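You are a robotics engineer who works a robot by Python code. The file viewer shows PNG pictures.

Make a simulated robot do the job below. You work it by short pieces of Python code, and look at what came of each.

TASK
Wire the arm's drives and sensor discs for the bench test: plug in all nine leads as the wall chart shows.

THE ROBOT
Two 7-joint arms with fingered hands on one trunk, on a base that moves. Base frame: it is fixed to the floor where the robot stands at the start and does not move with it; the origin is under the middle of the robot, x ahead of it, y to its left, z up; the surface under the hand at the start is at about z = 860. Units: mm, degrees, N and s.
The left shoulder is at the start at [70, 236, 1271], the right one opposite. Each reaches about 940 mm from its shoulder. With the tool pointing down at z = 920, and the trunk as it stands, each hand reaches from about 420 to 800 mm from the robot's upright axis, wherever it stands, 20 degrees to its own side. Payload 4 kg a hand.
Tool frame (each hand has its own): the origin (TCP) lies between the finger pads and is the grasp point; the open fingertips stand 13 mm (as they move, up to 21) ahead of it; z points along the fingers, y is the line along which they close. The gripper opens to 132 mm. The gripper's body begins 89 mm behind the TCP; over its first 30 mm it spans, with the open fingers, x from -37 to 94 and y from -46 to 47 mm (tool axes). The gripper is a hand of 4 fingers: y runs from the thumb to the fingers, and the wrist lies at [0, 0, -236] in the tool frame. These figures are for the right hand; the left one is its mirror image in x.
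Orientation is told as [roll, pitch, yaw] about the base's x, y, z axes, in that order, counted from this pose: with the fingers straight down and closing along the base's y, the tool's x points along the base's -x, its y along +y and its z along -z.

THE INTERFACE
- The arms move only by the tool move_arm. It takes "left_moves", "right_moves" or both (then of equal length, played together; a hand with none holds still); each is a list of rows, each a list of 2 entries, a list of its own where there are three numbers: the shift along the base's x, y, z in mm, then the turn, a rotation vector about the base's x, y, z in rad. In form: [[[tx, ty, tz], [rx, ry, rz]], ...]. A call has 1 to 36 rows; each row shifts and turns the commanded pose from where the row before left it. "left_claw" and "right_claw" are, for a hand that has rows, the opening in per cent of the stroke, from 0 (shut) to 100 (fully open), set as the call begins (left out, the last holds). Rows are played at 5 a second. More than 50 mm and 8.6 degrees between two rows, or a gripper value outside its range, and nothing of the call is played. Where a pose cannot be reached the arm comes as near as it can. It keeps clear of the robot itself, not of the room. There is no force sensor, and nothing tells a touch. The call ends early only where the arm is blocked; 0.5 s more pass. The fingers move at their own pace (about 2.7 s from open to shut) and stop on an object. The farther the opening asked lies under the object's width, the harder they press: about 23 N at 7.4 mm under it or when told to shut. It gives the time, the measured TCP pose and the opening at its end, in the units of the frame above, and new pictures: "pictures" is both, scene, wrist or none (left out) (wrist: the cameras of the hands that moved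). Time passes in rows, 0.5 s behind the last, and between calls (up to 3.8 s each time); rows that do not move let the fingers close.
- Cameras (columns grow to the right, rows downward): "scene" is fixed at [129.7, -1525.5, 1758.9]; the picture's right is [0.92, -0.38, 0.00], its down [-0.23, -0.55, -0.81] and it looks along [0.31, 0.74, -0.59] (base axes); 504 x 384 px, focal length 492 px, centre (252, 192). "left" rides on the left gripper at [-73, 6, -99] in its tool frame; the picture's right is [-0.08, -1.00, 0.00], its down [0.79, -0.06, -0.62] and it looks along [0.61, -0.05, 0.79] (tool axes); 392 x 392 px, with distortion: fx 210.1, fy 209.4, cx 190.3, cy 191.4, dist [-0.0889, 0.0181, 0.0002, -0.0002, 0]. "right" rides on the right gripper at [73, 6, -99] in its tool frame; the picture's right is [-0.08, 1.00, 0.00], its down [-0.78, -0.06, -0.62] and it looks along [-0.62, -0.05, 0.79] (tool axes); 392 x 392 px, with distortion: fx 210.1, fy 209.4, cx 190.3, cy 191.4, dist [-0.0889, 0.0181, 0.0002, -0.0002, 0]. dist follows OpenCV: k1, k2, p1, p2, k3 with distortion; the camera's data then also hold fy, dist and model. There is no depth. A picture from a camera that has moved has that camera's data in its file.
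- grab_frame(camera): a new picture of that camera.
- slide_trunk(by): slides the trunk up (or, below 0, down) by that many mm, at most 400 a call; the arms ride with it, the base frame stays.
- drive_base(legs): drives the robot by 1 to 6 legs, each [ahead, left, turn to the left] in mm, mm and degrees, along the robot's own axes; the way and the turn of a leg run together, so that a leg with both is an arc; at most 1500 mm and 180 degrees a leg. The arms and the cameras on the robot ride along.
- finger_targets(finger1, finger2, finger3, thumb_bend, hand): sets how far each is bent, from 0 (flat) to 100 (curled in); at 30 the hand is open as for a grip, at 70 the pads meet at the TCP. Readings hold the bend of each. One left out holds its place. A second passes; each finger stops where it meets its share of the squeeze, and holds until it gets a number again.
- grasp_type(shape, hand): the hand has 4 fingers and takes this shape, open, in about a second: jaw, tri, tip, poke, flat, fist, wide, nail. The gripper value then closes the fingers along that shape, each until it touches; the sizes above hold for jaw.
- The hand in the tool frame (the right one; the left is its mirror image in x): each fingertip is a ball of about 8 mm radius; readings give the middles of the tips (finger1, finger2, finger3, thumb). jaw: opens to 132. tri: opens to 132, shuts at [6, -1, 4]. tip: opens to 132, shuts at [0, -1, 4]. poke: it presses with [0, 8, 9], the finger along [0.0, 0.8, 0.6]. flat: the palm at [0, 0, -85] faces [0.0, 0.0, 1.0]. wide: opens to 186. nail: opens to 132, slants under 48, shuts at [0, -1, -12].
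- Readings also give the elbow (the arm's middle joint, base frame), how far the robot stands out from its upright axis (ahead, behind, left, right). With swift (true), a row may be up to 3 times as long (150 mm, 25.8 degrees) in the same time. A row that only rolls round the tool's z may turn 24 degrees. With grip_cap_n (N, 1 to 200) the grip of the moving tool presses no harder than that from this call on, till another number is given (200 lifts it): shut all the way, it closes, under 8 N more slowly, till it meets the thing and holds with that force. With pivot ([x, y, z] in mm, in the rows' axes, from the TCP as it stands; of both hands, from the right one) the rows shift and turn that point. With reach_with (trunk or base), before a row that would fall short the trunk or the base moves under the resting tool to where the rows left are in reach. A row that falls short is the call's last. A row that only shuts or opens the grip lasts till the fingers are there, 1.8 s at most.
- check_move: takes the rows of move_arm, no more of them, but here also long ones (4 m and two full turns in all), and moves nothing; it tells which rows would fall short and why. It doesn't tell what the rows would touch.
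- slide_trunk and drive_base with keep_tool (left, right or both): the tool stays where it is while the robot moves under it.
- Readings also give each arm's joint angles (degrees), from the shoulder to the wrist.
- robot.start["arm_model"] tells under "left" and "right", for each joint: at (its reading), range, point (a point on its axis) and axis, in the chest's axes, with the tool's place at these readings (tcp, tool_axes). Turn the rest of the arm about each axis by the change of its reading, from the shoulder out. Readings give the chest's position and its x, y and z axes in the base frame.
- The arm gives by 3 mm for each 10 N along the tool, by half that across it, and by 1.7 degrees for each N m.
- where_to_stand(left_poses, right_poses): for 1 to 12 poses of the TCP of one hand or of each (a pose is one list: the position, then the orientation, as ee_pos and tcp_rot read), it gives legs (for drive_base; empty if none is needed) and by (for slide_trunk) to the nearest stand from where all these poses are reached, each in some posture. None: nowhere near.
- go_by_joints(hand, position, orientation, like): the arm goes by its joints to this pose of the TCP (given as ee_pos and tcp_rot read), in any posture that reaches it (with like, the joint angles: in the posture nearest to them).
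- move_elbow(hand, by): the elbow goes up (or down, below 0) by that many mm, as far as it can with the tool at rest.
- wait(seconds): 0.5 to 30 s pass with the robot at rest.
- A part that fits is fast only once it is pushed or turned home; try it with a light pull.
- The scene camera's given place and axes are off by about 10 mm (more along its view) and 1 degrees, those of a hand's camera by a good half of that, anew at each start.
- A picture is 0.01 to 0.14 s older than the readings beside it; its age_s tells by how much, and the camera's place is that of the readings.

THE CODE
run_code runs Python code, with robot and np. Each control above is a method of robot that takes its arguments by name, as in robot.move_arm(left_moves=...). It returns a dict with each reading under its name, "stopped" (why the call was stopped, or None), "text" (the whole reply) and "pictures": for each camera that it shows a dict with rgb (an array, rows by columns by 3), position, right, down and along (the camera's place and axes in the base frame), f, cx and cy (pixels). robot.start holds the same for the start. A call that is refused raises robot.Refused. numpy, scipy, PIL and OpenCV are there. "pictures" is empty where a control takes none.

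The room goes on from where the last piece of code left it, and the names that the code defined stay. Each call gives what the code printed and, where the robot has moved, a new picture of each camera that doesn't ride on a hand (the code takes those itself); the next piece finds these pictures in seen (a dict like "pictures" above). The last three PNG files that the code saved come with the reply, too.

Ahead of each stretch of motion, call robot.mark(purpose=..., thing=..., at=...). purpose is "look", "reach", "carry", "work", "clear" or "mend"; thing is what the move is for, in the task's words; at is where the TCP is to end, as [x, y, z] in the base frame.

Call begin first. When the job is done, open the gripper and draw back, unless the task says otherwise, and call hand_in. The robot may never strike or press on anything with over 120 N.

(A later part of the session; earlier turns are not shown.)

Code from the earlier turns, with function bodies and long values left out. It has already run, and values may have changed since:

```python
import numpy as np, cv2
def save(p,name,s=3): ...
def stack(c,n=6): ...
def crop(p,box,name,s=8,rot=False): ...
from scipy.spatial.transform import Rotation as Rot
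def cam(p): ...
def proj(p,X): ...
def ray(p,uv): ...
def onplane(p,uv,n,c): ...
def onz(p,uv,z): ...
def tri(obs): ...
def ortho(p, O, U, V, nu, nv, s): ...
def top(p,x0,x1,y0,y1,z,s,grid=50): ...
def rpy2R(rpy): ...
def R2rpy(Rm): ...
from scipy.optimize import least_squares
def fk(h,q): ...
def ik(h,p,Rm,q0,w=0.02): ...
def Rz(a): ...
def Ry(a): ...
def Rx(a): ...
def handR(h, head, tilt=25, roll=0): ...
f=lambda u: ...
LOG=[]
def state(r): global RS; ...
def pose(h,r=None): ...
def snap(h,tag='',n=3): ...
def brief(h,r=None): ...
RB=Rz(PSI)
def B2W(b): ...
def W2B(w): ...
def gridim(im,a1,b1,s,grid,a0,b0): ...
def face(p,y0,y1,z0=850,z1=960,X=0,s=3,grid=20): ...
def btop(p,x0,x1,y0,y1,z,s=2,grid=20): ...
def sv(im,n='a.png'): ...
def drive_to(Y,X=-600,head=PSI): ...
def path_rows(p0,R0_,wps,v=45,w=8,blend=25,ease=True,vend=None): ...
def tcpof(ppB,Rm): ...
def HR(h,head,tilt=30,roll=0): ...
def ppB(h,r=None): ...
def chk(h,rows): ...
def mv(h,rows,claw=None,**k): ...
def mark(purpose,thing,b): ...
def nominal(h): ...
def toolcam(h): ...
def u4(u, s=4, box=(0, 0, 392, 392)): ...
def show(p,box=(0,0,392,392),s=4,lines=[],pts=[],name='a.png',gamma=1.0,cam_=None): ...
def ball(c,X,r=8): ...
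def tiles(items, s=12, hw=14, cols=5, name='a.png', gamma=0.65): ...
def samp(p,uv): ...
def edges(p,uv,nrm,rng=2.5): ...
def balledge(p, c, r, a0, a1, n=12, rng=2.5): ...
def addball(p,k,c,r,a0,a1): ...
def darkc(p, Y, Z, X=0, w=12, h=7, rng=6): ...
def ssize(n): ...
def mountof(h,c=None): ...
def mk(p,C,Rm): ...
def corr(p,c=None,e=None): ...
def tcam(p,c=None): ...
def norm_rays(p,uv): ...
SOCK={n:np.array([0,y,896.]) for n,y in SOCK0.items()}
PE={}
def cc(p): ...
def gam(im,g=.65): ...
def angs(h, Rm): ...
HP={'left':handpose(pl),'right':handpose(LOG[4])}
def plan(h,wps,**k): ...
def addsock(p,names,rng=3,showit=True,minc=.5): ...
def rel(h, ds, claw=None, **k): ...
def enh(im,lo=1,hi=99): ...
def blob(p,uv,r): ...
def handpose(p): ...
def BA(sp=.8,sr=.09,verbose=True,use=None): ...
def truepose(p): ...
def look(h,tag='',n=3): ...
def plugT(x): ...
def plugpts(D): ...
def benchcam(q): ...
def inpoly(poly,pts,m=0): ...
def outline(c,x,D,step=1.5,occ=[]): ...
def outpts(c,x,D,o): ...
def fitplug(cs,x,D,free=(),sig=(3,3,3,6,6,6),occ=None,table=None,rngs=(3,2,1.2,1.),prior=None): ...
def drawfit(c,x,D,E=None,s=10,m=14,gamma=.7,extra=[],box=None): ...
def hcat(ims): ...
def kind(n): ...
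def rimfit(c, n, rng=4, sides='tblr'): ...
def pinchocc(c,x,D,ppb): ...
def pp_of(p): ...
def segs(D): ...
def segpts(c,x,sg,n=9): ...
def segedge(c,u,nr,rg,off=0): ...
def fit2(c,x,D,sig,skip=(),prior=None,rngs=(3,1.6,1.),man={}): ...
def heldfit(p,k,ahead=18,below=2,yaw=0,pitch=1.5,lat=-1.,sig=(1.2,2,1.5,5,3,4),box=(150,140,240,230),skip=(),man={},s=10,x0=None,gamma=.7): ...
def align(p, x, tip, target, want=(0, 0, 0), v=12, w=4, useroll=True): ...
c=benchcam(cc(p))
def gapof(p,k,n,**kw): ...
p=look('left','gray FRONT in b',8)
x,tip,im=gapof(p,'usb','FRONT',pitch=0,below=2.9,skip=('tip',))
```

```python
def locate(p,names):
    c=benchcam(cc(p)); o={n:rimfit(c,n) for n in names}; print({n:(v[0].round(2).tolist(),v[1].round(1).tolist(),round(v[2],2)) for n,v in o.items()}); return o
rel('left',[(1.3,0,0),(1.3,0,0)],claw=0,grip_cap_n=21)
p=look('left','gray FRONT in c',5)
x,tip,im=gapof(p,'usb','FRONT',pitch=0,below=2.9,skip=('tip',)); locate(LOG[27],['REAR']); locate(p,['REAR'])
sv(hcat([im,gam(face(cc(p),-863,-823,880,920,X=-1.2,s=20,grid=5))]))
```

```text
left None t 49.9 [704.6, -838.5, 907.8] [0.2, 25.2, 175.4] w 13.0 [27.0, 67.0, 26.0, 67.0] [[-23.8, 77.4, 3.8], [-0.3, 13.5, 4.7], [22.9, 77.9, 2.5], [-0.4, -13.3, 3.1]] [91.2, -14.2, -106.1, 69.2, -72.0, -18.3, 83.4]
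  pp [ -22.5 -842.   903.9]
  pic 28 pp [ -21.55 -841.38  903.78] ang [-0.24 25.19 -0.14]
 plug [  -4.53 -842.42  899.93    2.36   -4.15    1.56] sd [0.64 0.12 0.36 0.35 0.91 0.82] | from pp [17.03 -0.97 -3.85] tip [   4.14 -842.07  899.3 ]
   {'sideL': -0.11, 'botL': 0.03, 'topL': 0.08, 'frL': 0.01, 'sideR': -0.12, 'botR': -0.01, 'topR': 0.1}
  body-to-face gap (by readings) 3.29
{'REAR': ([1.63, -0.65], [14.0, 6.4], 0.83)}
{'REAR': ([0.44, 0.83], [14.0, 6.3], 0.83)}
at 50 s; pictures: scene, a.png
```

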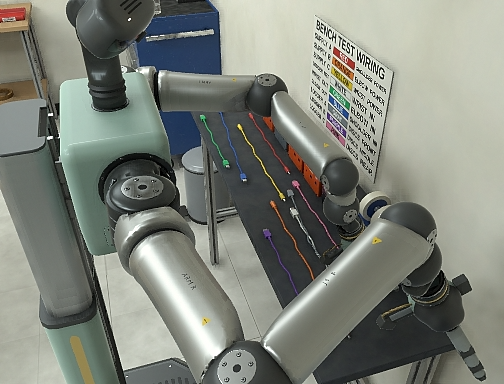

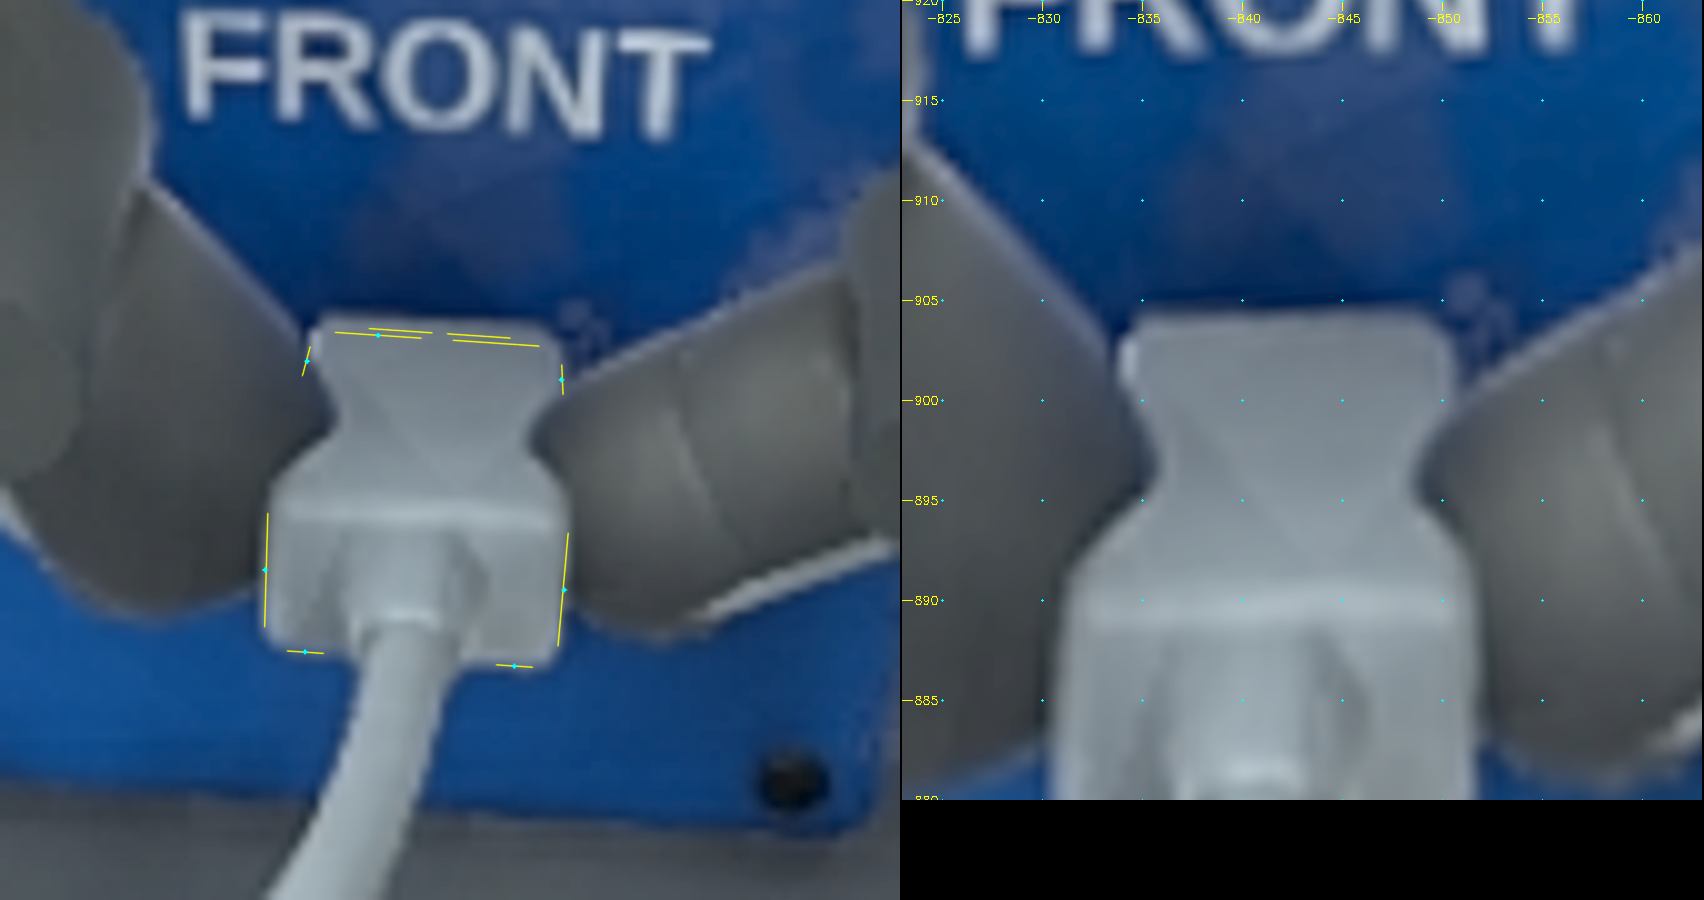

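```python
rel('left',[(-3,0,0),(-3,0,0),(-1.8,0,0)])
p=look('left','gray FRONT pull',5)
x,tip,im=gapof(p,'usb','FRONT',pitch=0,below=2.9,skip=('tip',)); locate(p,['REAR'])
sv(hcat([im,gam(face(cc(p),-863,-823,880,920,X=-1.2,s=20,grid=5))]))
```

```text
left None t 51.0 [702.6, -837.3, 906.2] [0.3, 25.5, 175.6] w 12.3 [27.0, 66.0, 27.0, 67.0] [[-23.8, 77.4, 3.8], [-0.3, 13.5, 4.7], [21.8, 77.8, 4.3], [0.5, -13.9, 3.4]] [91.1, -14.0, -105.9, 70.4, -72.4, -19.2, 84.6]
  pp [ -24.6 -841.   902.3]
  pic 29 pp [ -24.01 -841.15  902.1 ] ang [-0.04 25.53 -0.23]
 plug [  -5.92 -842.52  899.64    1.34    0.35    1.87] sd [0.57 0.12 0.31 0.33 0.78 0.85] | from pp [18.09 -1.36 -2.46] tip [   2.78 -842.32  899.69]
   {'sideL': 0.06, 'botL': -0.0, 'topL': -0.08, 'sideR': 0.06, 'botR': 0.0, 'topR': -0.08, 'frR': 0.06}
  body-to-face gap (by readings) 4.68
{'REAR': ([1.49, -0.88], [14.1, 6.4], 0.85)}
at 51 s; pictures: scene, a.png
```

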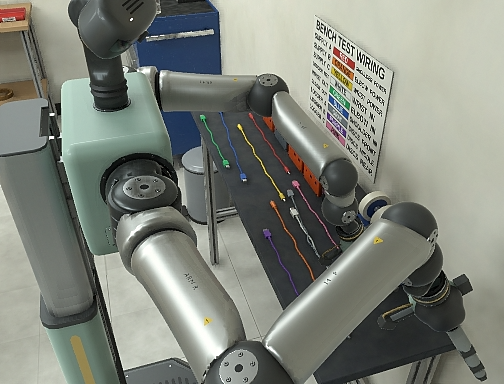

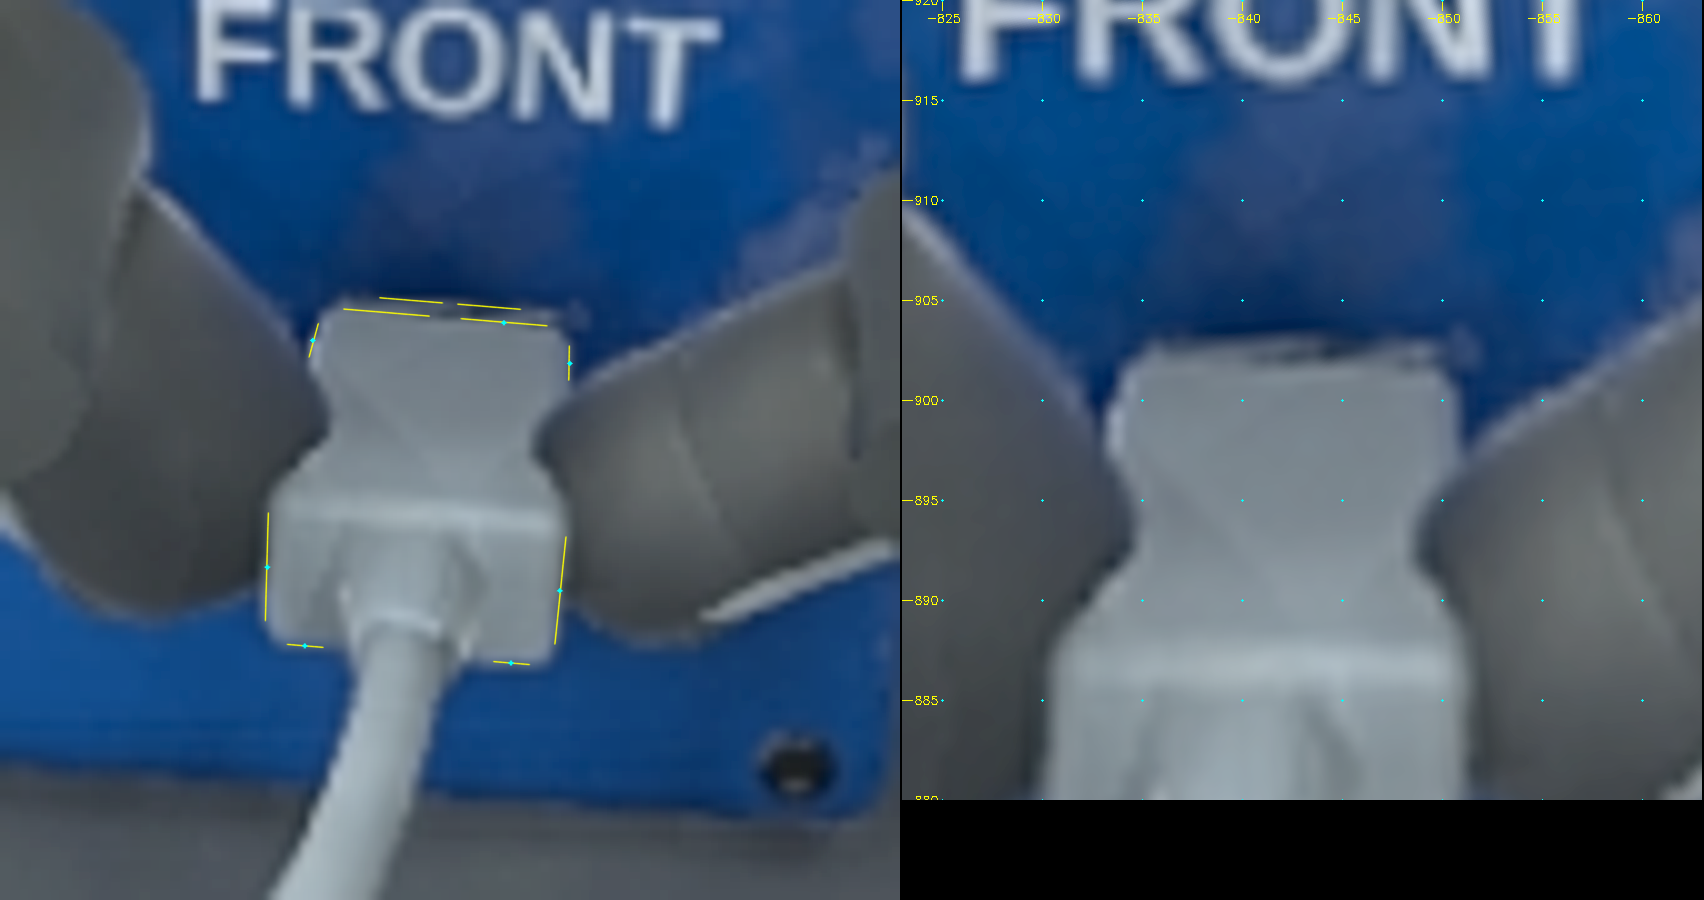

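```python
rel('left',[(-2,0,0)])
p=look('left','gray FRONT pull2',5)
x,tip,im=gapof(p,'usb','FRONT',pitch=0,below=2.9,skip=('tip',)); locate(p,['REAR'])
sv(hcat([im,gam(face(cc(p),-863,-823,880,920,X=-1.2,s=20,grid=5))]))
```

```text
left None t 51.7 [701.2, -838.1, 906.2] [0.3, 25.7, 175.6] w 11.5 [27.0, 66.0, 26.0, 67.0] [[-23.8, 77.4, 3.8], [-0.3, 13.5, 4.7], [23.1, 77.6, 3.3], [0.5, -13.9, 3.4]] [91.1, -14.0, -105.9, 70.8, -72.6, -19.4, 85.0]
  pp [ -25.9 -841.9  902.3]
  pic 30 pp [ -24.97 -841.56  902.34] ang [ 0.   25.67 -0.19]
 plug [  -6.37 -842.97  899.95    0.71    1.39    1.08] sd [0.59 0.12 0.28 0.34 0.66 0.84] | from pp [18.6  -1.41 -2.39] tip [   2.32 -842.86  900.16]
   {'sideL': 0.08, 'botL': -0.02, 'topL': -0.06, 'frL': -0.08, 'sideR': 0.08, 'botR': 0.01, 'topR': -0.06, 'frR': 0.09}
  body-to-face gap (by readings) 5.14
{'REAR': ([0.64, -0.22], [14.0, 6.3], 0.85)}
at 52 s; pictures: scene, a.png
```

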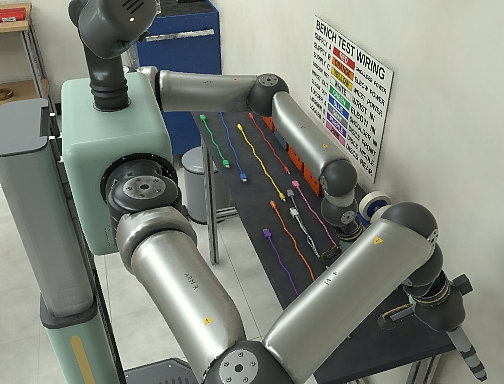

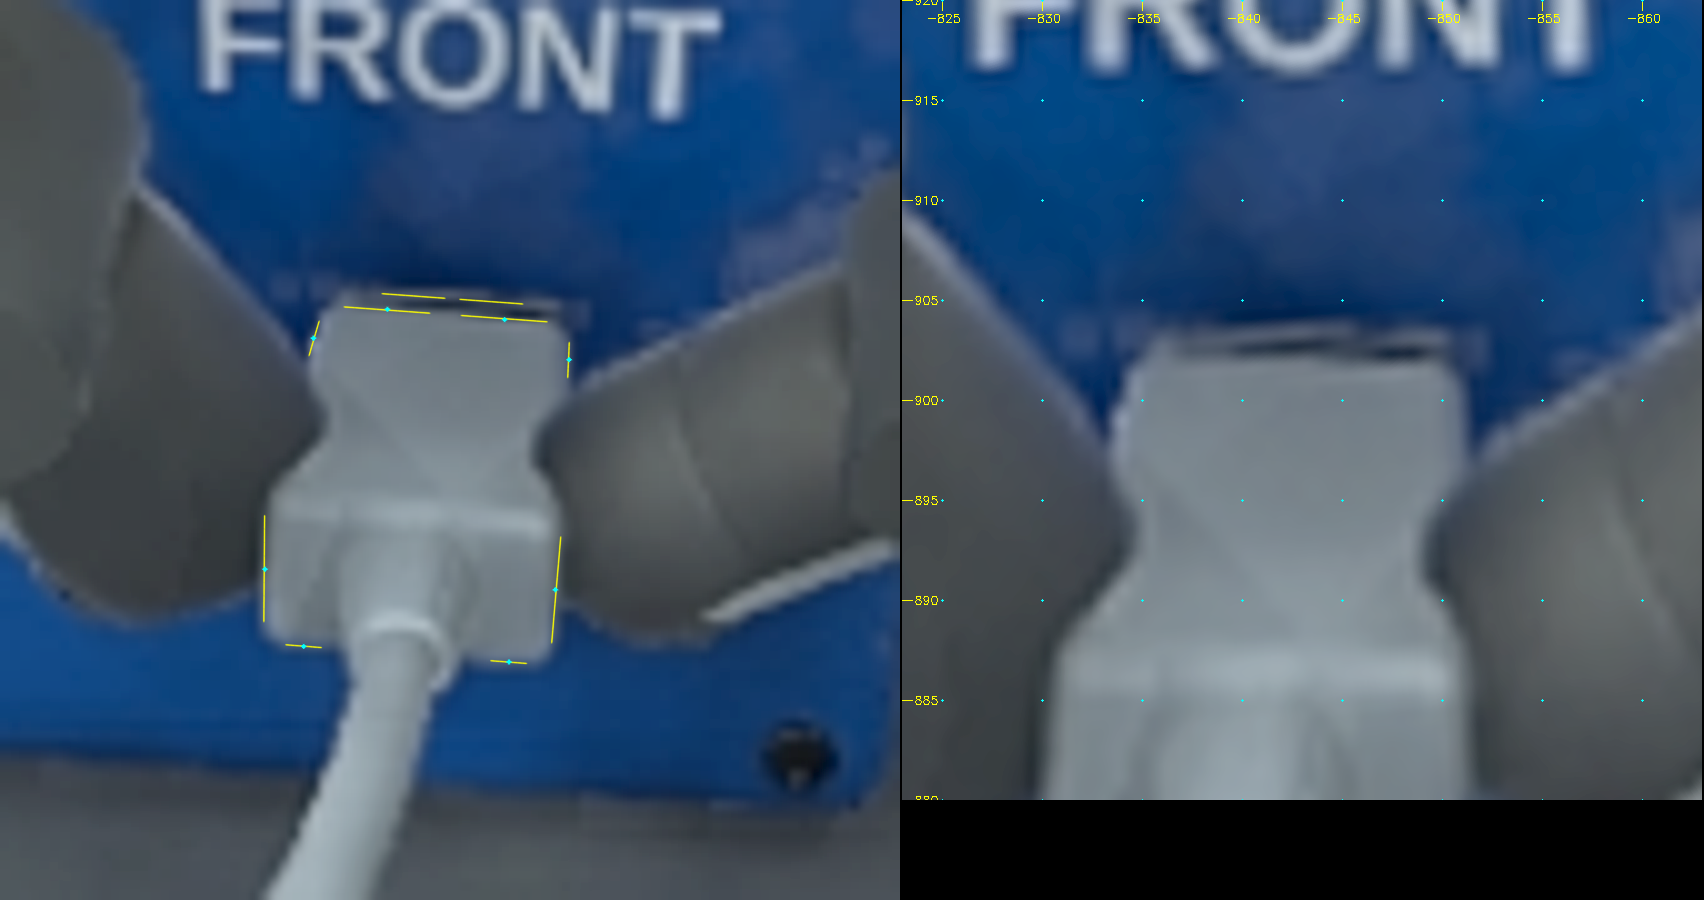

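```python
def patchmatch(pa,pb,Y,Z,hw,hh,X,rng=3,s=6):
    a=ortho(benchcam(cc(pa)),[X,Y+hw,Z+hh],[0,-1,0],[0,0,-1],2*hw,2*hh,s).astype(np.float32).min(2)
    cb=benchcam(cc(pb)); b=ortho(cb,[X,Y+hw+rng,Z+hh+rng],[0,-1,0],[0,0,-1],2*(hw+rng),2*(hh+rng),s).astype(np.float32).min(2)
    m=cv2.matchTemplate(b,a,cv2.TM_CCOEFF_NORMED); j,i=np.unravel_index(m.argmax(),m.shape)
    sub=lambda v,k:k+(.5*(v[k-1]-v[k+1])/(v[k-1]-2*v[k]+v[k+1]) if 0<k<len(v)-1 else 0)
    return proj(cb,[X,Y+rng-sub(m[j],i)/s,Z+rng-sub(m[:,i],j)/s])[0],float(m.max())
def pnp(p,X3,uv,sg=.12,sp=.8,sr=.09):
    X3=B2W(X3); uv=np.array(uv)
    s=least_squares(lambda e:np.r_[e[:3]/sp,e[3:]/sr,((proj(corr(p,e=e),X3)-uv)/sg).ravel()],PE.get(p['i'],np.zeros(6)),loss='soft_l1',f_scale=2)
    PE[p['i']]=s.x; return np.sqrt((s.fun[6:]**2).mean())*sg,np.sqrt(np.diag(np.linalg.inv(s.jac.T@s.jac)))[:3]
def pnp_socks(p,names):
    c=benchcam(cc(p)); X3=[];uv=[]
    for n in names:
        o,sz,q=rimfit(c,n); X3.append(SOCK[n]); uv.append(proj(c,SOCK[n]+[0,o[0],o[1]])[0])
    return pnp(p,X3,uv)
print(pnp_socks(LOG[24],['FRONT','REAR']),pp_of(LOG[24]))
sv(gam(face(cc(LOG[24]),-880,-690,860,950,X=-1.2,s=7,grid=10)))
pat=[(-834,920,9,6),(-850,920,9,6),(-716,920,8,6),(-723.5,900.2,9,5.5),(-696,868,5,5),(-800,936,7,7)]
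for i in range(25,31):
    X3=[];uv=[]
    for Y,Z,a,b in pat:
        u,q=patchmatch(LOG[24],LOG[i],Y,Z,a,b,-1.3)
        if q>.8: X3.append([-1.3,Y,Z]); uv.append(u)
    print(i,len(uv),pnp(LOG[i],X3,uv),pp_of(LOG[i]).round(2))
    heldfit(LOG[i],'usb',pitch=0,below=2.9,skip=('tip',) if i>25 else ())
```

```text
(np.float64(0.018166391165268993), array([0.26094059, 0.11957918, 0.14268743])) [ -47.86521837 -845.18683575  901.28557017]
25 6 (np.float64(0.1347219792297298), array([0.20589009, 0.06556686, 0.09072767])) [ -33.85 -842.09  903.43]
 plug [ -15.15 -843.43  900.45    0.26    0.23    1.24] sd [0.55 0.12 0.28 0.32 0.34 0.82] | from pp [18.7  -1.31 -2.98] tip [  -6.45 -843.39  900.48]
   {'sideL': 0.05, 'botL': -0.04, 'topL': -0.0, 'tipL': -0.1, 'sideR': 0.05, 'botR': 0.04, 'topR': -0.01, 'tipR': 0.1}
26 5 (np.float64(0.020821443436867558), array([0.20671777, 0.05986181, 0.08922564])) [ -22.99 -842.5   903.18]
 plug [  -5.32 -843.56  899.91    1.84   -1.63    1.48] sd [0.6  0.13 0.32 0.35 0.78 0.84] | from pp [17.67 -1.01 -3.27] tip [   3.37 -843.28  899.66]
   {'sideL': -0.09, 'botL': 0.03, 'topL': 0.1, 'sideR': -0.1, 'botR': -0.02, 'topR': 0.11, 'frR': -0.05}
27 5 (np.float64(0.022108837284131017), array([0.20669641, 0.0598769 , 0.08923366])) [ -22.99 -842.5   903.19]
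 plug [  -5.23 -843.52  899.85    1.92   -1.63    1.51] sd [0.62 0.14 0.34 0.37 0.79 0.84] | from pp [17.76 -0.97 -3.34] tip [   3.46 -843.23  899.6 ]
   {'sideL': -0.1, 'botL': 0.03, 'topL': 0.13, 'sideR': -0.12, 'botR': -0.02, 'topR': 0.15, 'frR': -0.08}
28 5 (np.float64(0.04975094121112782), array([0.21277178, 0.05952649, 0.0911864 ])) [ -22.16 -842.66  903.29]
 plug [  -5.14 -843.67  899.42    2.43   -4.11    1.88] sd [0.64 0.12 0.36 0.35 0.91 0.82] | from pp [17.02 -0.95 -3.86] tip [   3.53 -843.3   898.8 ]
   {'sideL': -0.11, 'botL': 0.03, 'topL': 0.08, 'frL': 0.01, 'sideR': -0.12, 'botR': -0.01, 'topR': 0.1}
29 5 (np.float64(0.0423836132853729), array([0.20955082, 0.06046761, 0.08931615])) [ -23.58 -842.29  902.63]
 plug [  -5.51 -843.64  900.12    1.39    0.29    2.21] sd [0.57 0.12 0.31 0.34 0.79 0.85] | from pp [18.07 -1.34 -2.51] tip [   3.19 -843.43  900.16]
   {'sideL': 0.07, 'botL': -0.0, 'topL': -0.09, 'sideR': 0.06, 'botR': -0.0, 'topR': -0.09, 'frR': 0.07}
30 5 (np.float64(0.055054443261006725), array([0.21067805, 0.06186775, 0.08899406])) [ -24.78 -842.12  902.38]
 plug [  -6.39 -843.56  900.03    0.63    1.14    0.91] sd [0.57 0.12 0.28 0.33 0.64 0.83] | from pp [18.39 -1.43 -2.35] tip [   2.31 -843.46  900.2 ]
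   {'sideL': 0.06, 'botL': -0.02, 'topL': -0.05, 'frL': -0.07, 'sideR': 0.06, 'botR': 0.01, 'topR': -0.05, 'frR': 0.08}
at 52 s; pictures: a.png
```

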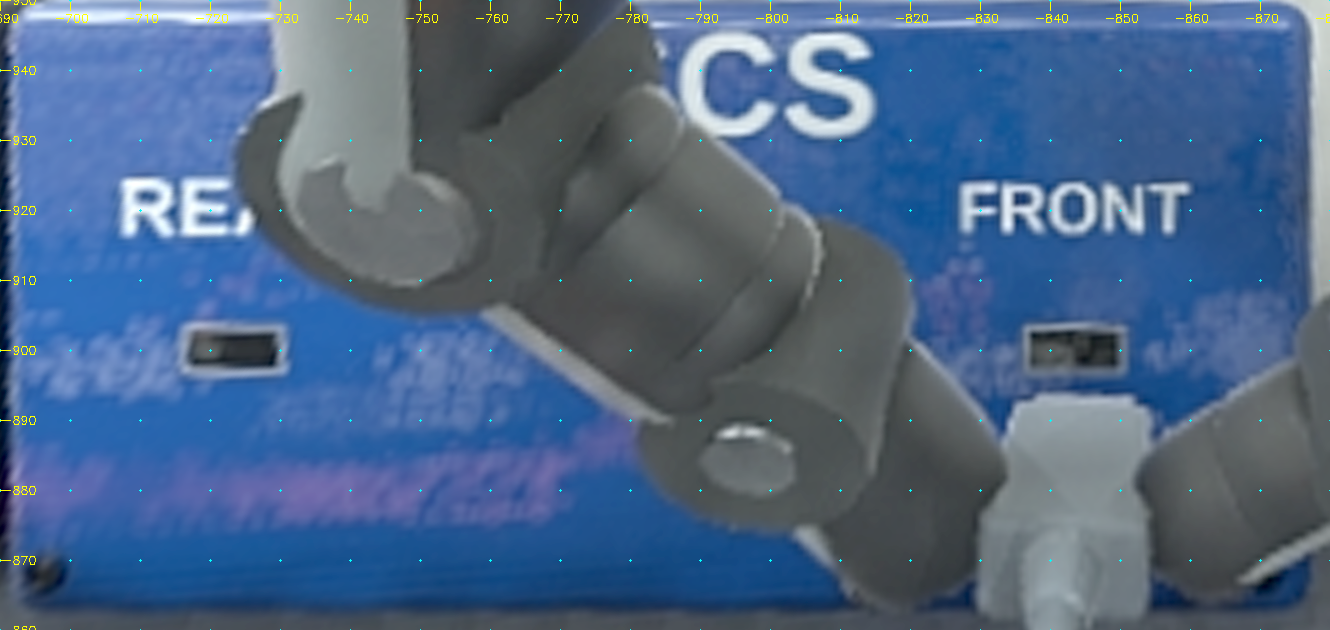

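```python
def track(p,ref,pat,X):
    X3=[];uv=[]
    for Y,Z,a,b in pat:
        u,q=patchmatch(ref,p,Y,Z,a,b,X)
        if q>.8: X3.append([X,Y,Z]); uv.append(u)
    r=pnp(p,X3,uv); print('  tracked',len(uv),'rms',round(r[0],2),'pp',pp_of(p).round(2)); HP[p['hand']]=truepose(p)
cmd=-26.55; ims=[]
for d in (3.6,1.4,1.6):
    rel('left',[(d,0,0)]); cmd+=d
    p=look('left','gray FRONT press',5); track(p,LOG[24],pat,-1.3); print('  give',round(cmd-pp_of(p)[0],2))
    x,tip,im=heldfit(p,'usb',pitch=0,below=2.9,skip=('tip',)); ims.append(gam(face(cc(p),-858,-828,880,910,X=-1.2,s=16,grid=5)))
sv(hcat(ims))
```

```text
left None t 52.4 [702.9, -837.4, 907.5] [0.0, 25.4, 175.5] w 12.1 [27.0, 67.0, 27.0, 67.0] [[-23.8, 77.4, 3.8], [-0.3, 13.5, 4.7], [22.5, 76.5, 4.2], [0.5, -13.9, 3.4]] [91.2, -14.0, -105.8, 70.3, -72.4, -19.0, 84.4]
  pp [ -24.3 -841.   903.6]
  pic 31 pp [ -23.93 -841.22  903.02] ang [-0.07 25.41 -0.05]
  tracked 5 rms 0.08 pp [ -24.11 -842.32  903.29]
  give 1.16
 plug [  -6.17 -843.55  900.2     1.43   -1.32    1.93] sd [0.55 0.11 0.27 0.31 0.61 0.8 ] | from pp [17.94 -1.21 -3.09] tip [   2.52 -843.33  900.  ]
   {'sideL': -0.01, 'botL': -0.0, 'topL': -0.0, 'frL': -0.08, 'sideR': -0.01, 'botR': 0.01, 'topR': -0.0, 'frR': 0.12}
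left None t 53.1 [703.4, -837.5, 907.0] [0.1, 25.4, 175.5] w 12.5 [27.0, 67.0, 26.0, 67.0] [[-23.8, 77.4, 3.8], [-0.3, 13.5, 4.7], [22.3, 78.6, 4.0], [0.5, -13.9, 3.4]] [91.1, -14.0, -105.9, 70.1, -72.3, -19.0, 84.2]
  pp [ -23.8 -841.1  903.1]
  pic 32 pp [ -23.44 -841.3   902.53] ang [-0.1  25.39 -0.1 ]
  tracked 5 rms 0.06 pp [ -23.64 -842.44  902.85]
  give 2.09
 plug [  -5.46 -843.5   899.73    1.27   -0.91    1.37] sd [0.57 0.13 0.28 0.34 0.63 0.81] | from pp [18.17 -1.04 -3.12] tip [   3.23 -843.31  899.6 ]
   {'sideL': -0.05, 'botL': 0.0, 'topL': 0.09, 'frL': -0.14, 'sideR': -0.06, 'botR': 0.0, 'topR': 0.1, 'frR': 0.07}
left None t 53.5 [703.2, -837.3, 907.5] [0.0, 25.3, 175.4] w 12.5 [26.0, 67.0, 26.0, 67.0] [[-22.7, 78.9, 2.4], [-0.3, 13.5, 4.7], [22.3, 78.6, 4.0], [-0.2, -13.6, 2.5]] [91.1, -14.1, -105.9, 69.8, -72.3, -18.8, 83.9]
  pp [ -24.  -840.9  903.6]
  pic 33 pp [ -23.57 -841.28  902.75] ang [-0.11 25.27 -0.06]
  tracked 5 rms 0.03 pp [ -23.17 -842.63  903.18]
  give 3.22
 plug [  -5.39 -843.67  899.63    1.75   -2.68    1.16] sd [0.6  0.13 0.34 0.35 0.85 0.84] | from pp [17.78 -1.   -3.55] tip [   3.3  -843.4   899.22]
   {'sideL': -0.09, 'botL': 0.07, 'topL': 0.11, 'frL': 0.87, 'sideR': -0.1, 'botR': -0.05, 'topR': 0.13, 'frR': -0.32}
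at 54 s; pictures: scene, a.png
```

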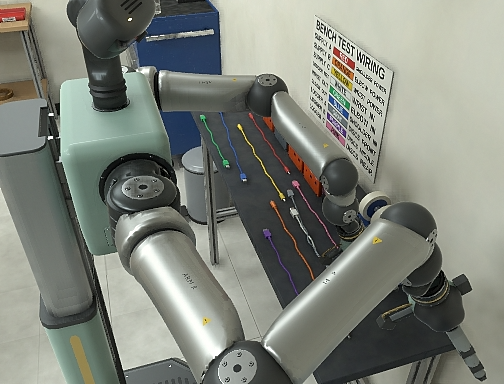

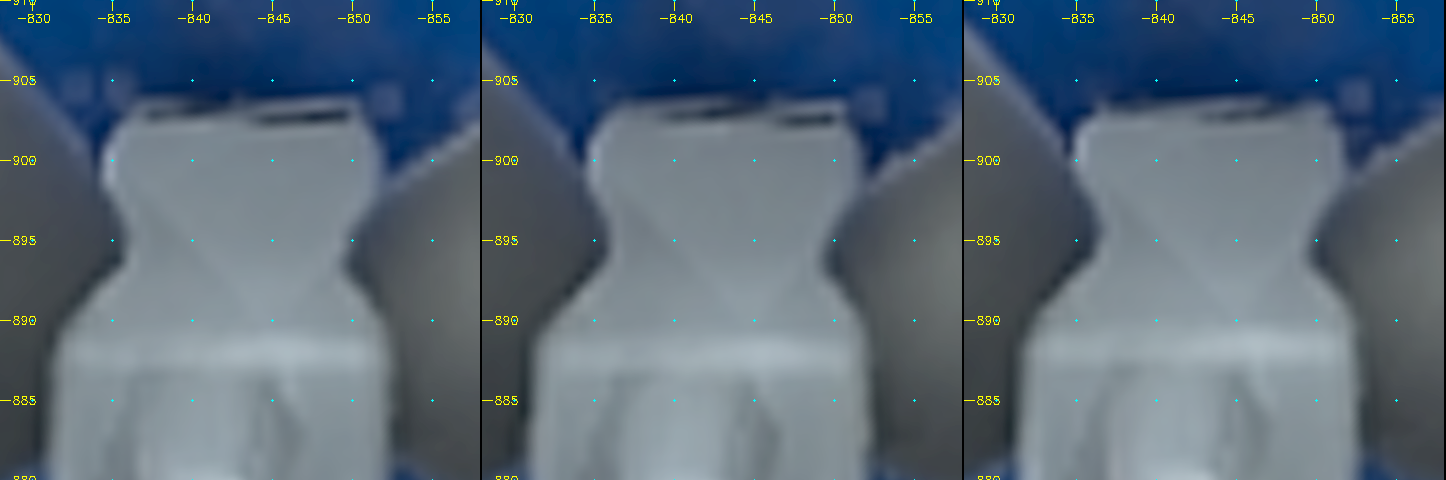

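```python
ims=[]
for ds in ([(.6,0,-1.6,0,-1,0)],[(0,1,0,0,0,-1),(0,-1.6,0,0,0,0),(0,.6,.8,0,0,0)]):
    rel('left',ds); cmd+=sum(d[0] for d in ds)
    p=look('left','gray FRONT rock',5); track(p,LOG[24],pat,-1.3); print('  give',round(cmd-pp_of(p)[0],2))
    x,tip,im=heldfit(p,'usb',pitch=0,below=2.9,skip=('tip',)); ims.append(gam(face(cc(p),-858,-828,880,910,X=-1.2,s=20,grid=5)))
sv(hcat(ims))
```

```text
left None t 54.1 [705.1, -840.1, 905.4] [0.0, 26.2, 175.2] w 12.5 [26.0, 67.0, 26.0, 67.0] [[-22.7, 78.9, 2.4], [-0.3, 13.5, 4.7], [22.3, 78.6, 4.0], [-0.2, -13.6, 2.5]] [91.0, -14.3, -106.3, 69.9, -72.1, -19.7, 84.2]
  pp [ -21.8 -843.6  901.5]
  pic 34 pp [ -22.06 -842.31  901.36] ang [-0.31 26.18  0.02]
  tracked 5 rms 0.05 pp [ -22.89 -842.75  902.06]
  give 3.54
 plug [  -5.25 -843.71  898.64    1.86   -2.23    1.79] sd [0.6  0.13 0.31 0.35 0.74 0.81] | from pp [17.65 -0.88 -3.42] tip [   3.44 -843.43  898.31]
   {'sideL': -0.09, 'botL': 0.03, 'topL': 0.1, 'frL': 0.06, 'sideR': -0.1, 'botR': -0.02, 'topR': 0.1, 'frR': -0.1}
left None t 55.0 [705.4, -839.9, 905.5] [0.0, 26.3, 174.7] w 12.5 [26.0, 67.0, 26.0, 67.0] [[-22.7, 78.9, 2.4], [-0.3, 13.5, 4.7], [22.3, 78.6, 4.0], [-0.2, -13.6, 2.5]] [91.0, -14.0, -106.3, 70.3, -71.8, -19.7, 83.6]
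  pp [ -21.5 -843.4  901.6]
  pic 35 pp [ -21.74 -842.19  902.07] ang [-0.8  26.21  0.04]
  tracked 5 rms 0.03 pp [ -22.37 -842.54  902.1 ]
  give 3.02
 plug [  -4.78 -843.61  898.57    1.54   -2.39    2.59] sd [0.57 0.11 0.3  0.32 0.71 0.8 ] | from pp [17.61 -0.83 -3.53] tip [   3.91 -843.38  898.21]
   {'sideL': -0.05, 'botL': 0.03, 'topL': 0.04, 'frL': 0.06, 'sideR': -0.06, 'botR': -0.01, 'topR': 0.05, 'frR': -0.01}
at 55 s; pictures: scene, a.png
```

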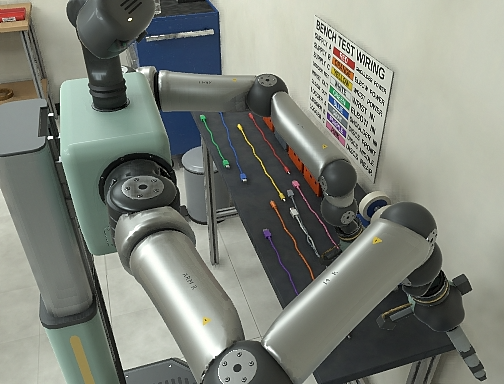

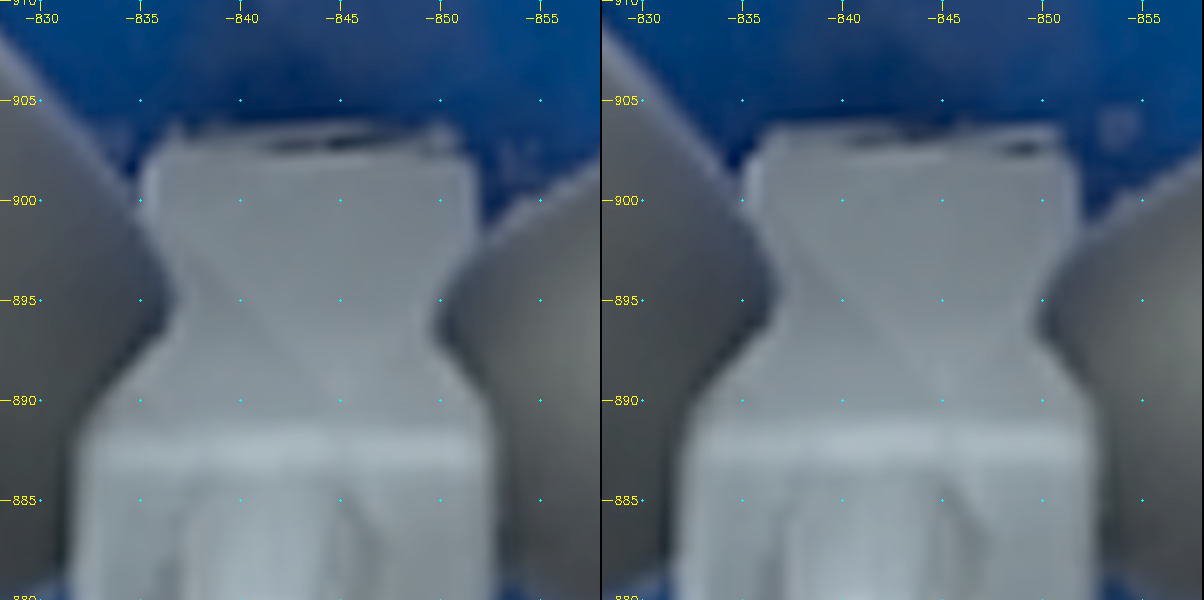

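```python
ims=[]
for i in (25,26,28,30,33,35):
    x,tip,im=heldfit(LOG[i],'usb',pitch=0,below=2.9,skip=('tip',) if i>25 else (),box=(175,165,222,215),s=11,gamma=.9); ims.append(im)
sv(np.vstack([hcat(ims[:3]),hcat(ims[3:])]))
```

```text
plug [ -15.15 -843.43  900.45    0.26    0.23    1.24] sd [0.55 0.12 0.28 0.32 0.34 0.82] | from pp [18.7  -1.31 -2.98] tip [  -6.45 -843.39  900.48]
   {'sideL': 0.05, 'botL': -0.04, 'topL': -0.0, 'tipL': -0.1, 'sideR': 0.05, 'botR': 0.04, 'topR': -0.01, 'tipR': 0.1}
 plug [  -5.32 -843.56  899.91    1.84   -1.63    1.48] sd [0.6  0.13 0.32 0.35 0.78 0.84] | from pp [17.67 -1.01 -3.27] tip [   3.37 -843.28  899.66]
   {'sideL': -0.09, 'botL': 0.03, 'topL': 0.1, 'sideR': -0.1, 'botR': -0.02, 'topR': 0.11, 'frR': -0.05}
 plug [  -5.14 -843.67  899.42    2.43   -4.11    1.88] sd [0.64 0.12 0.36 0.35 0.91 0.82] | from pp [17.02 -0.95 -3.86] tip [   3.53 -843.3   898.8 ]
   {'sideL': -0.11, 'botL': 0.03, 'topL': 0.08, 'frL': 0.01, 'sideR': -0.12, 'botR': -0.01, 'topR': 0.1}
 plug [  -6.39 -843.56  900.03    0.63    1.14    0.91] sd [0.57 0.12 0.28 0.33 0.64 0.83] | from pp [18.39 -1.43 -2.35] tip [   2.31 -843.46  900.2 ]
   {'sideL': 0.06, 'botL': -0.02, 'topL': -0.05, 'frL': -0.07, 'sideR': 0.06, 'botR': 0.01, 'topR': -0.05, 'frR': 0.08}
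 plug [  -5.39 -843.67  899.63    1.75   -2.68    1.16] sd [0.6  0.13 0.34 0.35 0.85 0.84] | from pp [17.78 -1.   -3.55] tip [   3.3  -843.4   899.22]
   {'sideL': -0.09, 'botL': 0.07, 'topL': 0.11, 'frL': 0.87, 'sideR': -0.1, 'botR': -0.05, 'topR': 0.13, 'frR': -0.32}
 plug [  -4.78 -843.61  898.57    1.54   -2.39    2.59] sd [0.57 0.11 0.3  0.32 0.71 0.8 ] | from pp [17.61 -0.83 -3.53] tip [   3.91 -843.38  898.21]
   {'sideL': -0.05, 'botL': 0.03, 'topL': 0.04, 'frL': 0.06, 'sideR': -0.06, 'botR': -0.01, 'topR': 0.05, 'frR': -0.01}
at 55 s; pictures: a.png
```

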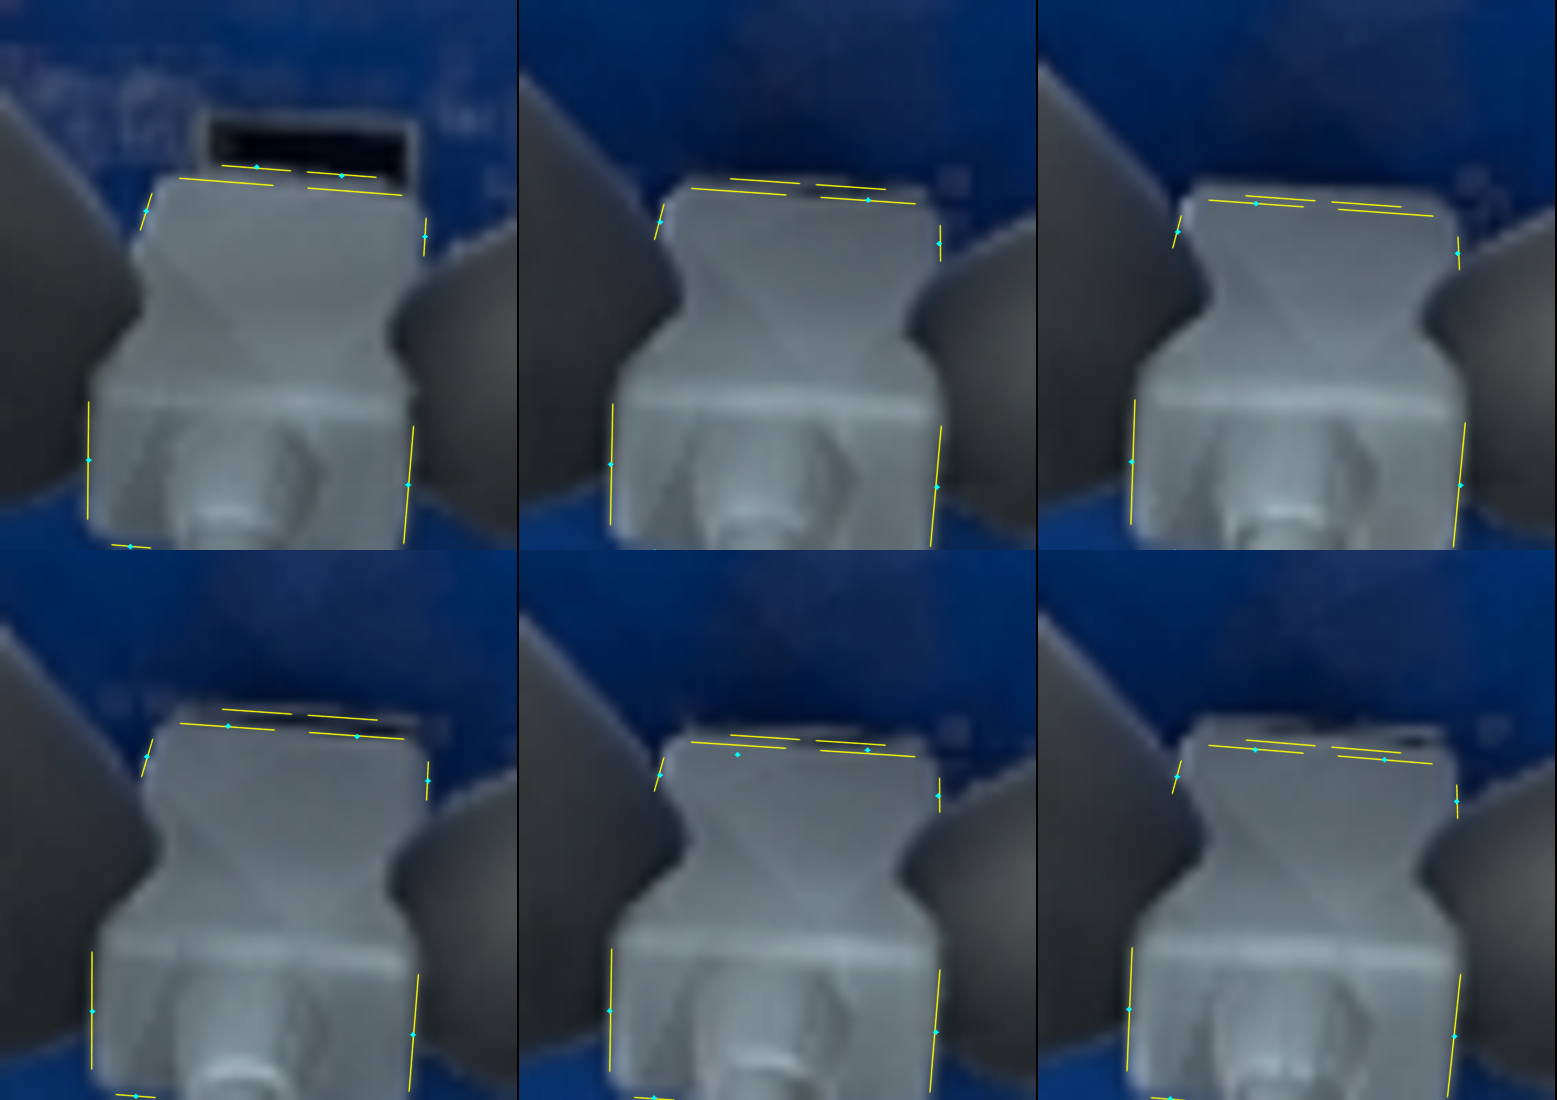

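```python
ims=[]
for ds in ([(1.5,0,.7),(1.5,.7,0),(0,-1.4,0),(0,.7,0)],[(1.2,0,.7),(1.2,0,-1.4),(0,0,.7)]):
    rel('left',ds,claw=0,grip_cap_n=30); cmd+=sum(d[0] for d in ds)
    p=look('left','gray FRONT rock',5); track(p,LOG[24],pat,-1.3); print('  give',round(cmd-pp_of(p)[0],2))
    x,tip,im=heldfit(p,'usb',pitch=0,below=2.9,skip=('tip','fr'),sig=(1.2,2,1.5,5,.5,4),box=(170,155,228,220)); ims.append(hcat([im,gam(face(cc(p),-858,-828,880,910,X=-1.2,s=20,grid=5))]))
    if x[0]>-3: break
sv(np.vstack(ims))
```

```text
left None t 56.0 [704.8, -838.9, 906.3] [0.0, 26.0, 174.6] w 12.4 [27.0, 67.0, 26.0, 67.0] [[-22.4, 77.2, 4.9], [0.3, 14.5, 4.1], [22.3, 78.6, 4.0], [-0.2, -13.6, 2.5]] [91.1, -14.0, -106.1, 70.0, -71.7, -19.4, 83.2]
  pp [ -22.2 -842.4  902.4]
  pic 36 pp [ -21.71 -841.88  902.67] ang [-0.93 26.04 -0.  ]
  tracked 5 rms 0.06 pp [ -21.74 -842.82  903.41]
  give 5.39
 plug [  -3.73 -843.94  900.41    1.29   -0.22    0.84] sd [0.67 0.18 0.46 0.49 0.52 0.88] | from pp [18.03 -0.83 -3.  ] tip [   4.97 -843.74  900.38]
   {'sideL': -0.19, 'botL': 0.04, 'topL': 0.25, 'sideR': -0.21, 'botR': 0.0, 'topR': 0.25}
left None t 57.0 [707.6, -838.7, 906.5] [0.0, 26.0, 174.5] w 12.4 [27.0, 67.0, 26.0, 67.0] [[-22.9, 77.6, 3.9], [0.3, 14.5, 4.1], [22.3, 78.6, 4.0], [-0.2, -13.6, 2.5]] [91.0, -14.0, -106.2, 69.6, -71.5, -19.3, 82.7]
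  pp [ -19.4 -842.   902.6]
  pic 37 pp [ -19.04 -841.3   902.54] ang [-0.99 26.   -0.01]
  tracked 4 rms 0.04 pp [ -19.23 -842.57  902.83]
  give 5.28
 plug [  -1.34 -843.68  899.82    1.21   -0.16    1.57] sd [0.59 0.15 0.41 0.4  0.51 0.86] | from pp [17.91 -0.81 -3.01] tip [   7.36 -843.49  899.8 ]
   {'sideL': -0.13, 'botL': 0.04, 'topL': 0.15, 'sideR': -0.14, 'botR': -0.0, 'topR': 0.17}
at 57 s; pictures: scene, a.png
```

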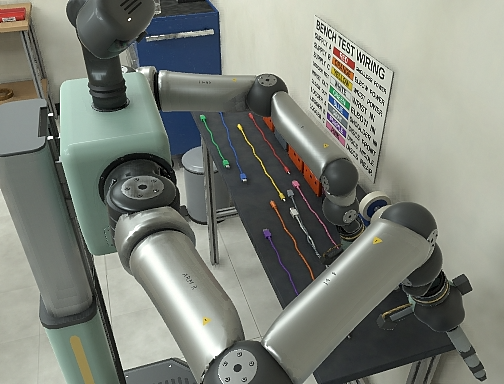

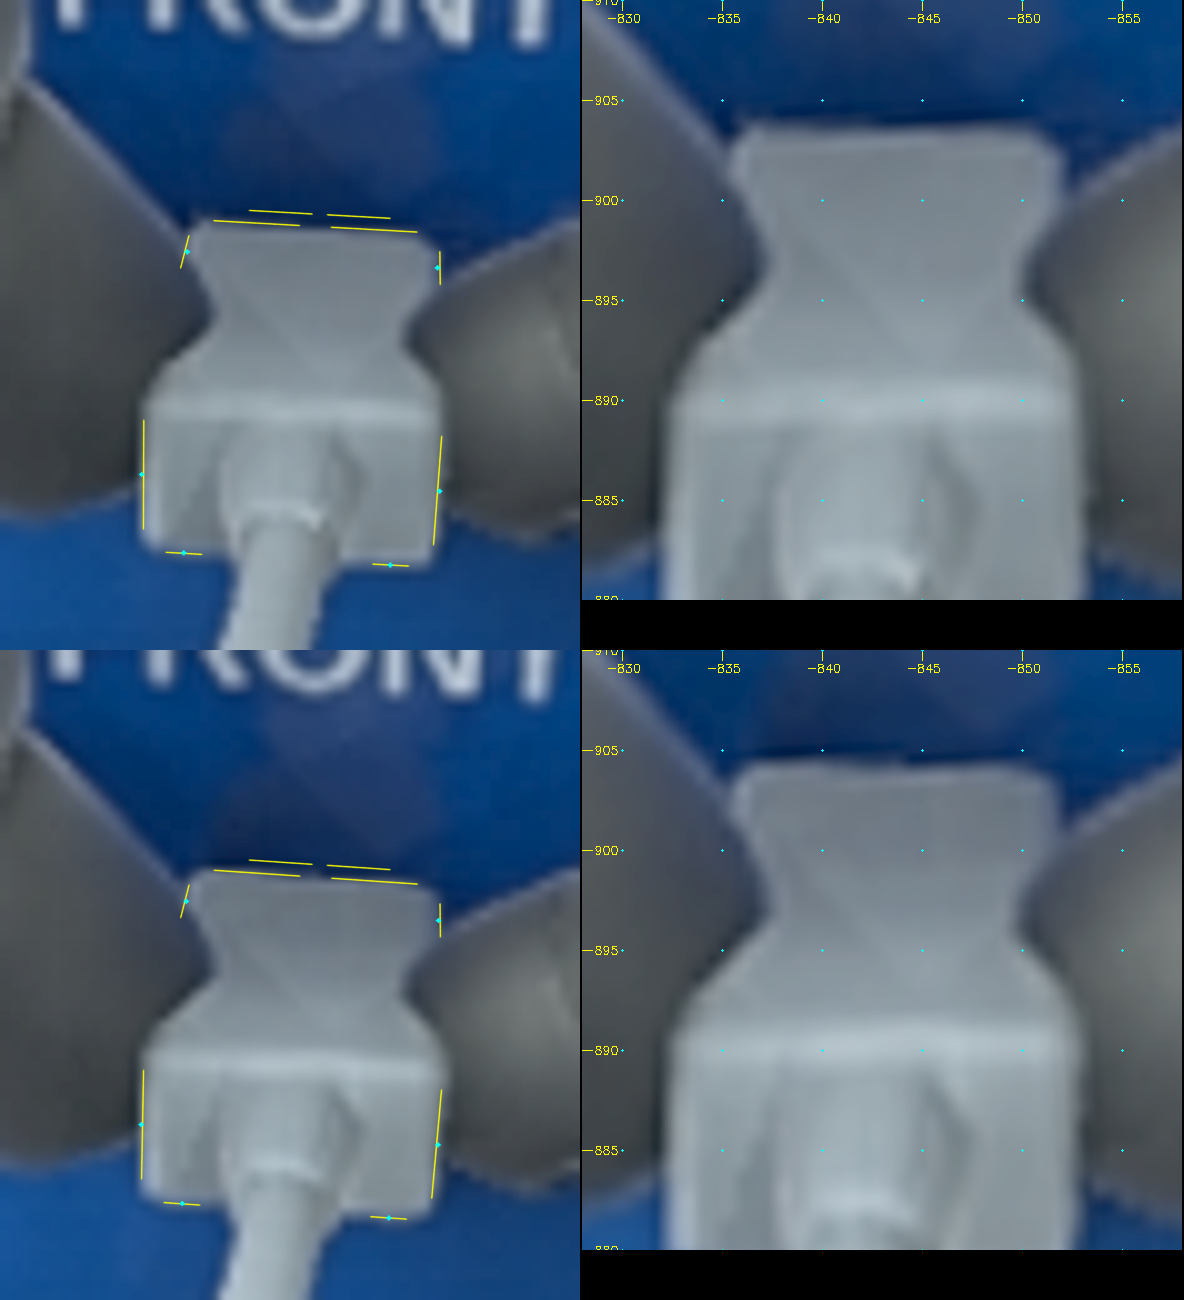

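```python
ims=[]
for ds in ([(1.5,0,0)],[(-4,0,0),(-3,0,0),(-2.5,0,0)]):
    rel('left',ds); cmd+=sum(d[0] for d in ds)
    p=look('left','gray FRONT final',5); track(p,LOG[24],pat,-1.3); print('  give',round(cmd-pp_of(p)[0],2))
    x,tip,im=heldfit(p,'usb',pitch=0,below=2.9,skip=('tip','fr'),sig=(1.2,2,1.5,5,.5,4),box=(170,155,228,220)); ims.append(hcat([im,gam(face(cc(p),-858,-828,880,910,X=-1.2,s=20,grid=5))]))
sv(np.vstack(ims))
```

```text
left None t 57.5 [709.8, -838.8, 907.0] [0.0, 26.0, 174.6] w 12.6 [27.0, 67.0, 26.0, 67.0] [[-22.9, 77.6, 3.9], [0.3, 14.5, 4.1], [22.3, 78.6, 4.0], [-0.2, -13.6, 2.5]] [91.0, -14.1, -106.3, 69.0, -71.4, -19.1, 82.4]
  pp [ -17.2 -841.9  903.1]
  pic 38 pp [ -17.24 -841.65  903.46] ang [-0.93 26.    0.08]
  tracked 4 rms 0.02 pp [ -17.49 -842.6   903.09]
  give 5.04
 plug [   0.3  -843.77  900.13    0.98   -0.2     1.29] sd [0.65 0.17 0.45 0.46 0.52 0.87] | from pp [17.8  -0.89 -2.96] tip [   9.   -843.62  900.1 ]
   {'sideL': -0.19, 'botL': 0.05, 'topL': 0.2, 'sideR': -0.2, 'botR': -0.0, 'topR': 0.22}
left None t 58.4 [708.0, -837.7, 906.4] [0.1, 26.5, 174.8] w 12.5 [27.0, 67.0, 26.0, 67.0] [[-22.9, 77.6, 3.9], [-0.4, 13.2, 5.5], [22.3, 78.6, 4.0], [-0.2, -13.6, 2.5]] [91.1, -13.7, -106.0, 70.9, -71.9, -20.3, 83.9]
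  pp [ -19.1 -841.   902.6]
  pic 39 pp [ -19.01 -840.4   902.4 ] ang [-0.76 26.56 -0.08]
  tracked 4 rms 0.07 pp [ -18.89 -841.97  902.99]
  give -3.06
 plug [  -0.84 -843.58  900.58    0.18   -0.01    2.56] sd [0.5  0.12 0.34 0.32 0.49 0.85] | from pp [18.07 -1.37 -2.41] tip [   7.86 -843.56  900.57]
   {'sideL': -0.0, 'botL': 0.02, 'topL': -0.01, 'sideR': -0.01, 'botR': -0.01, 'topR': -0.0}
at 58 s; pictures: scene, a.png
```

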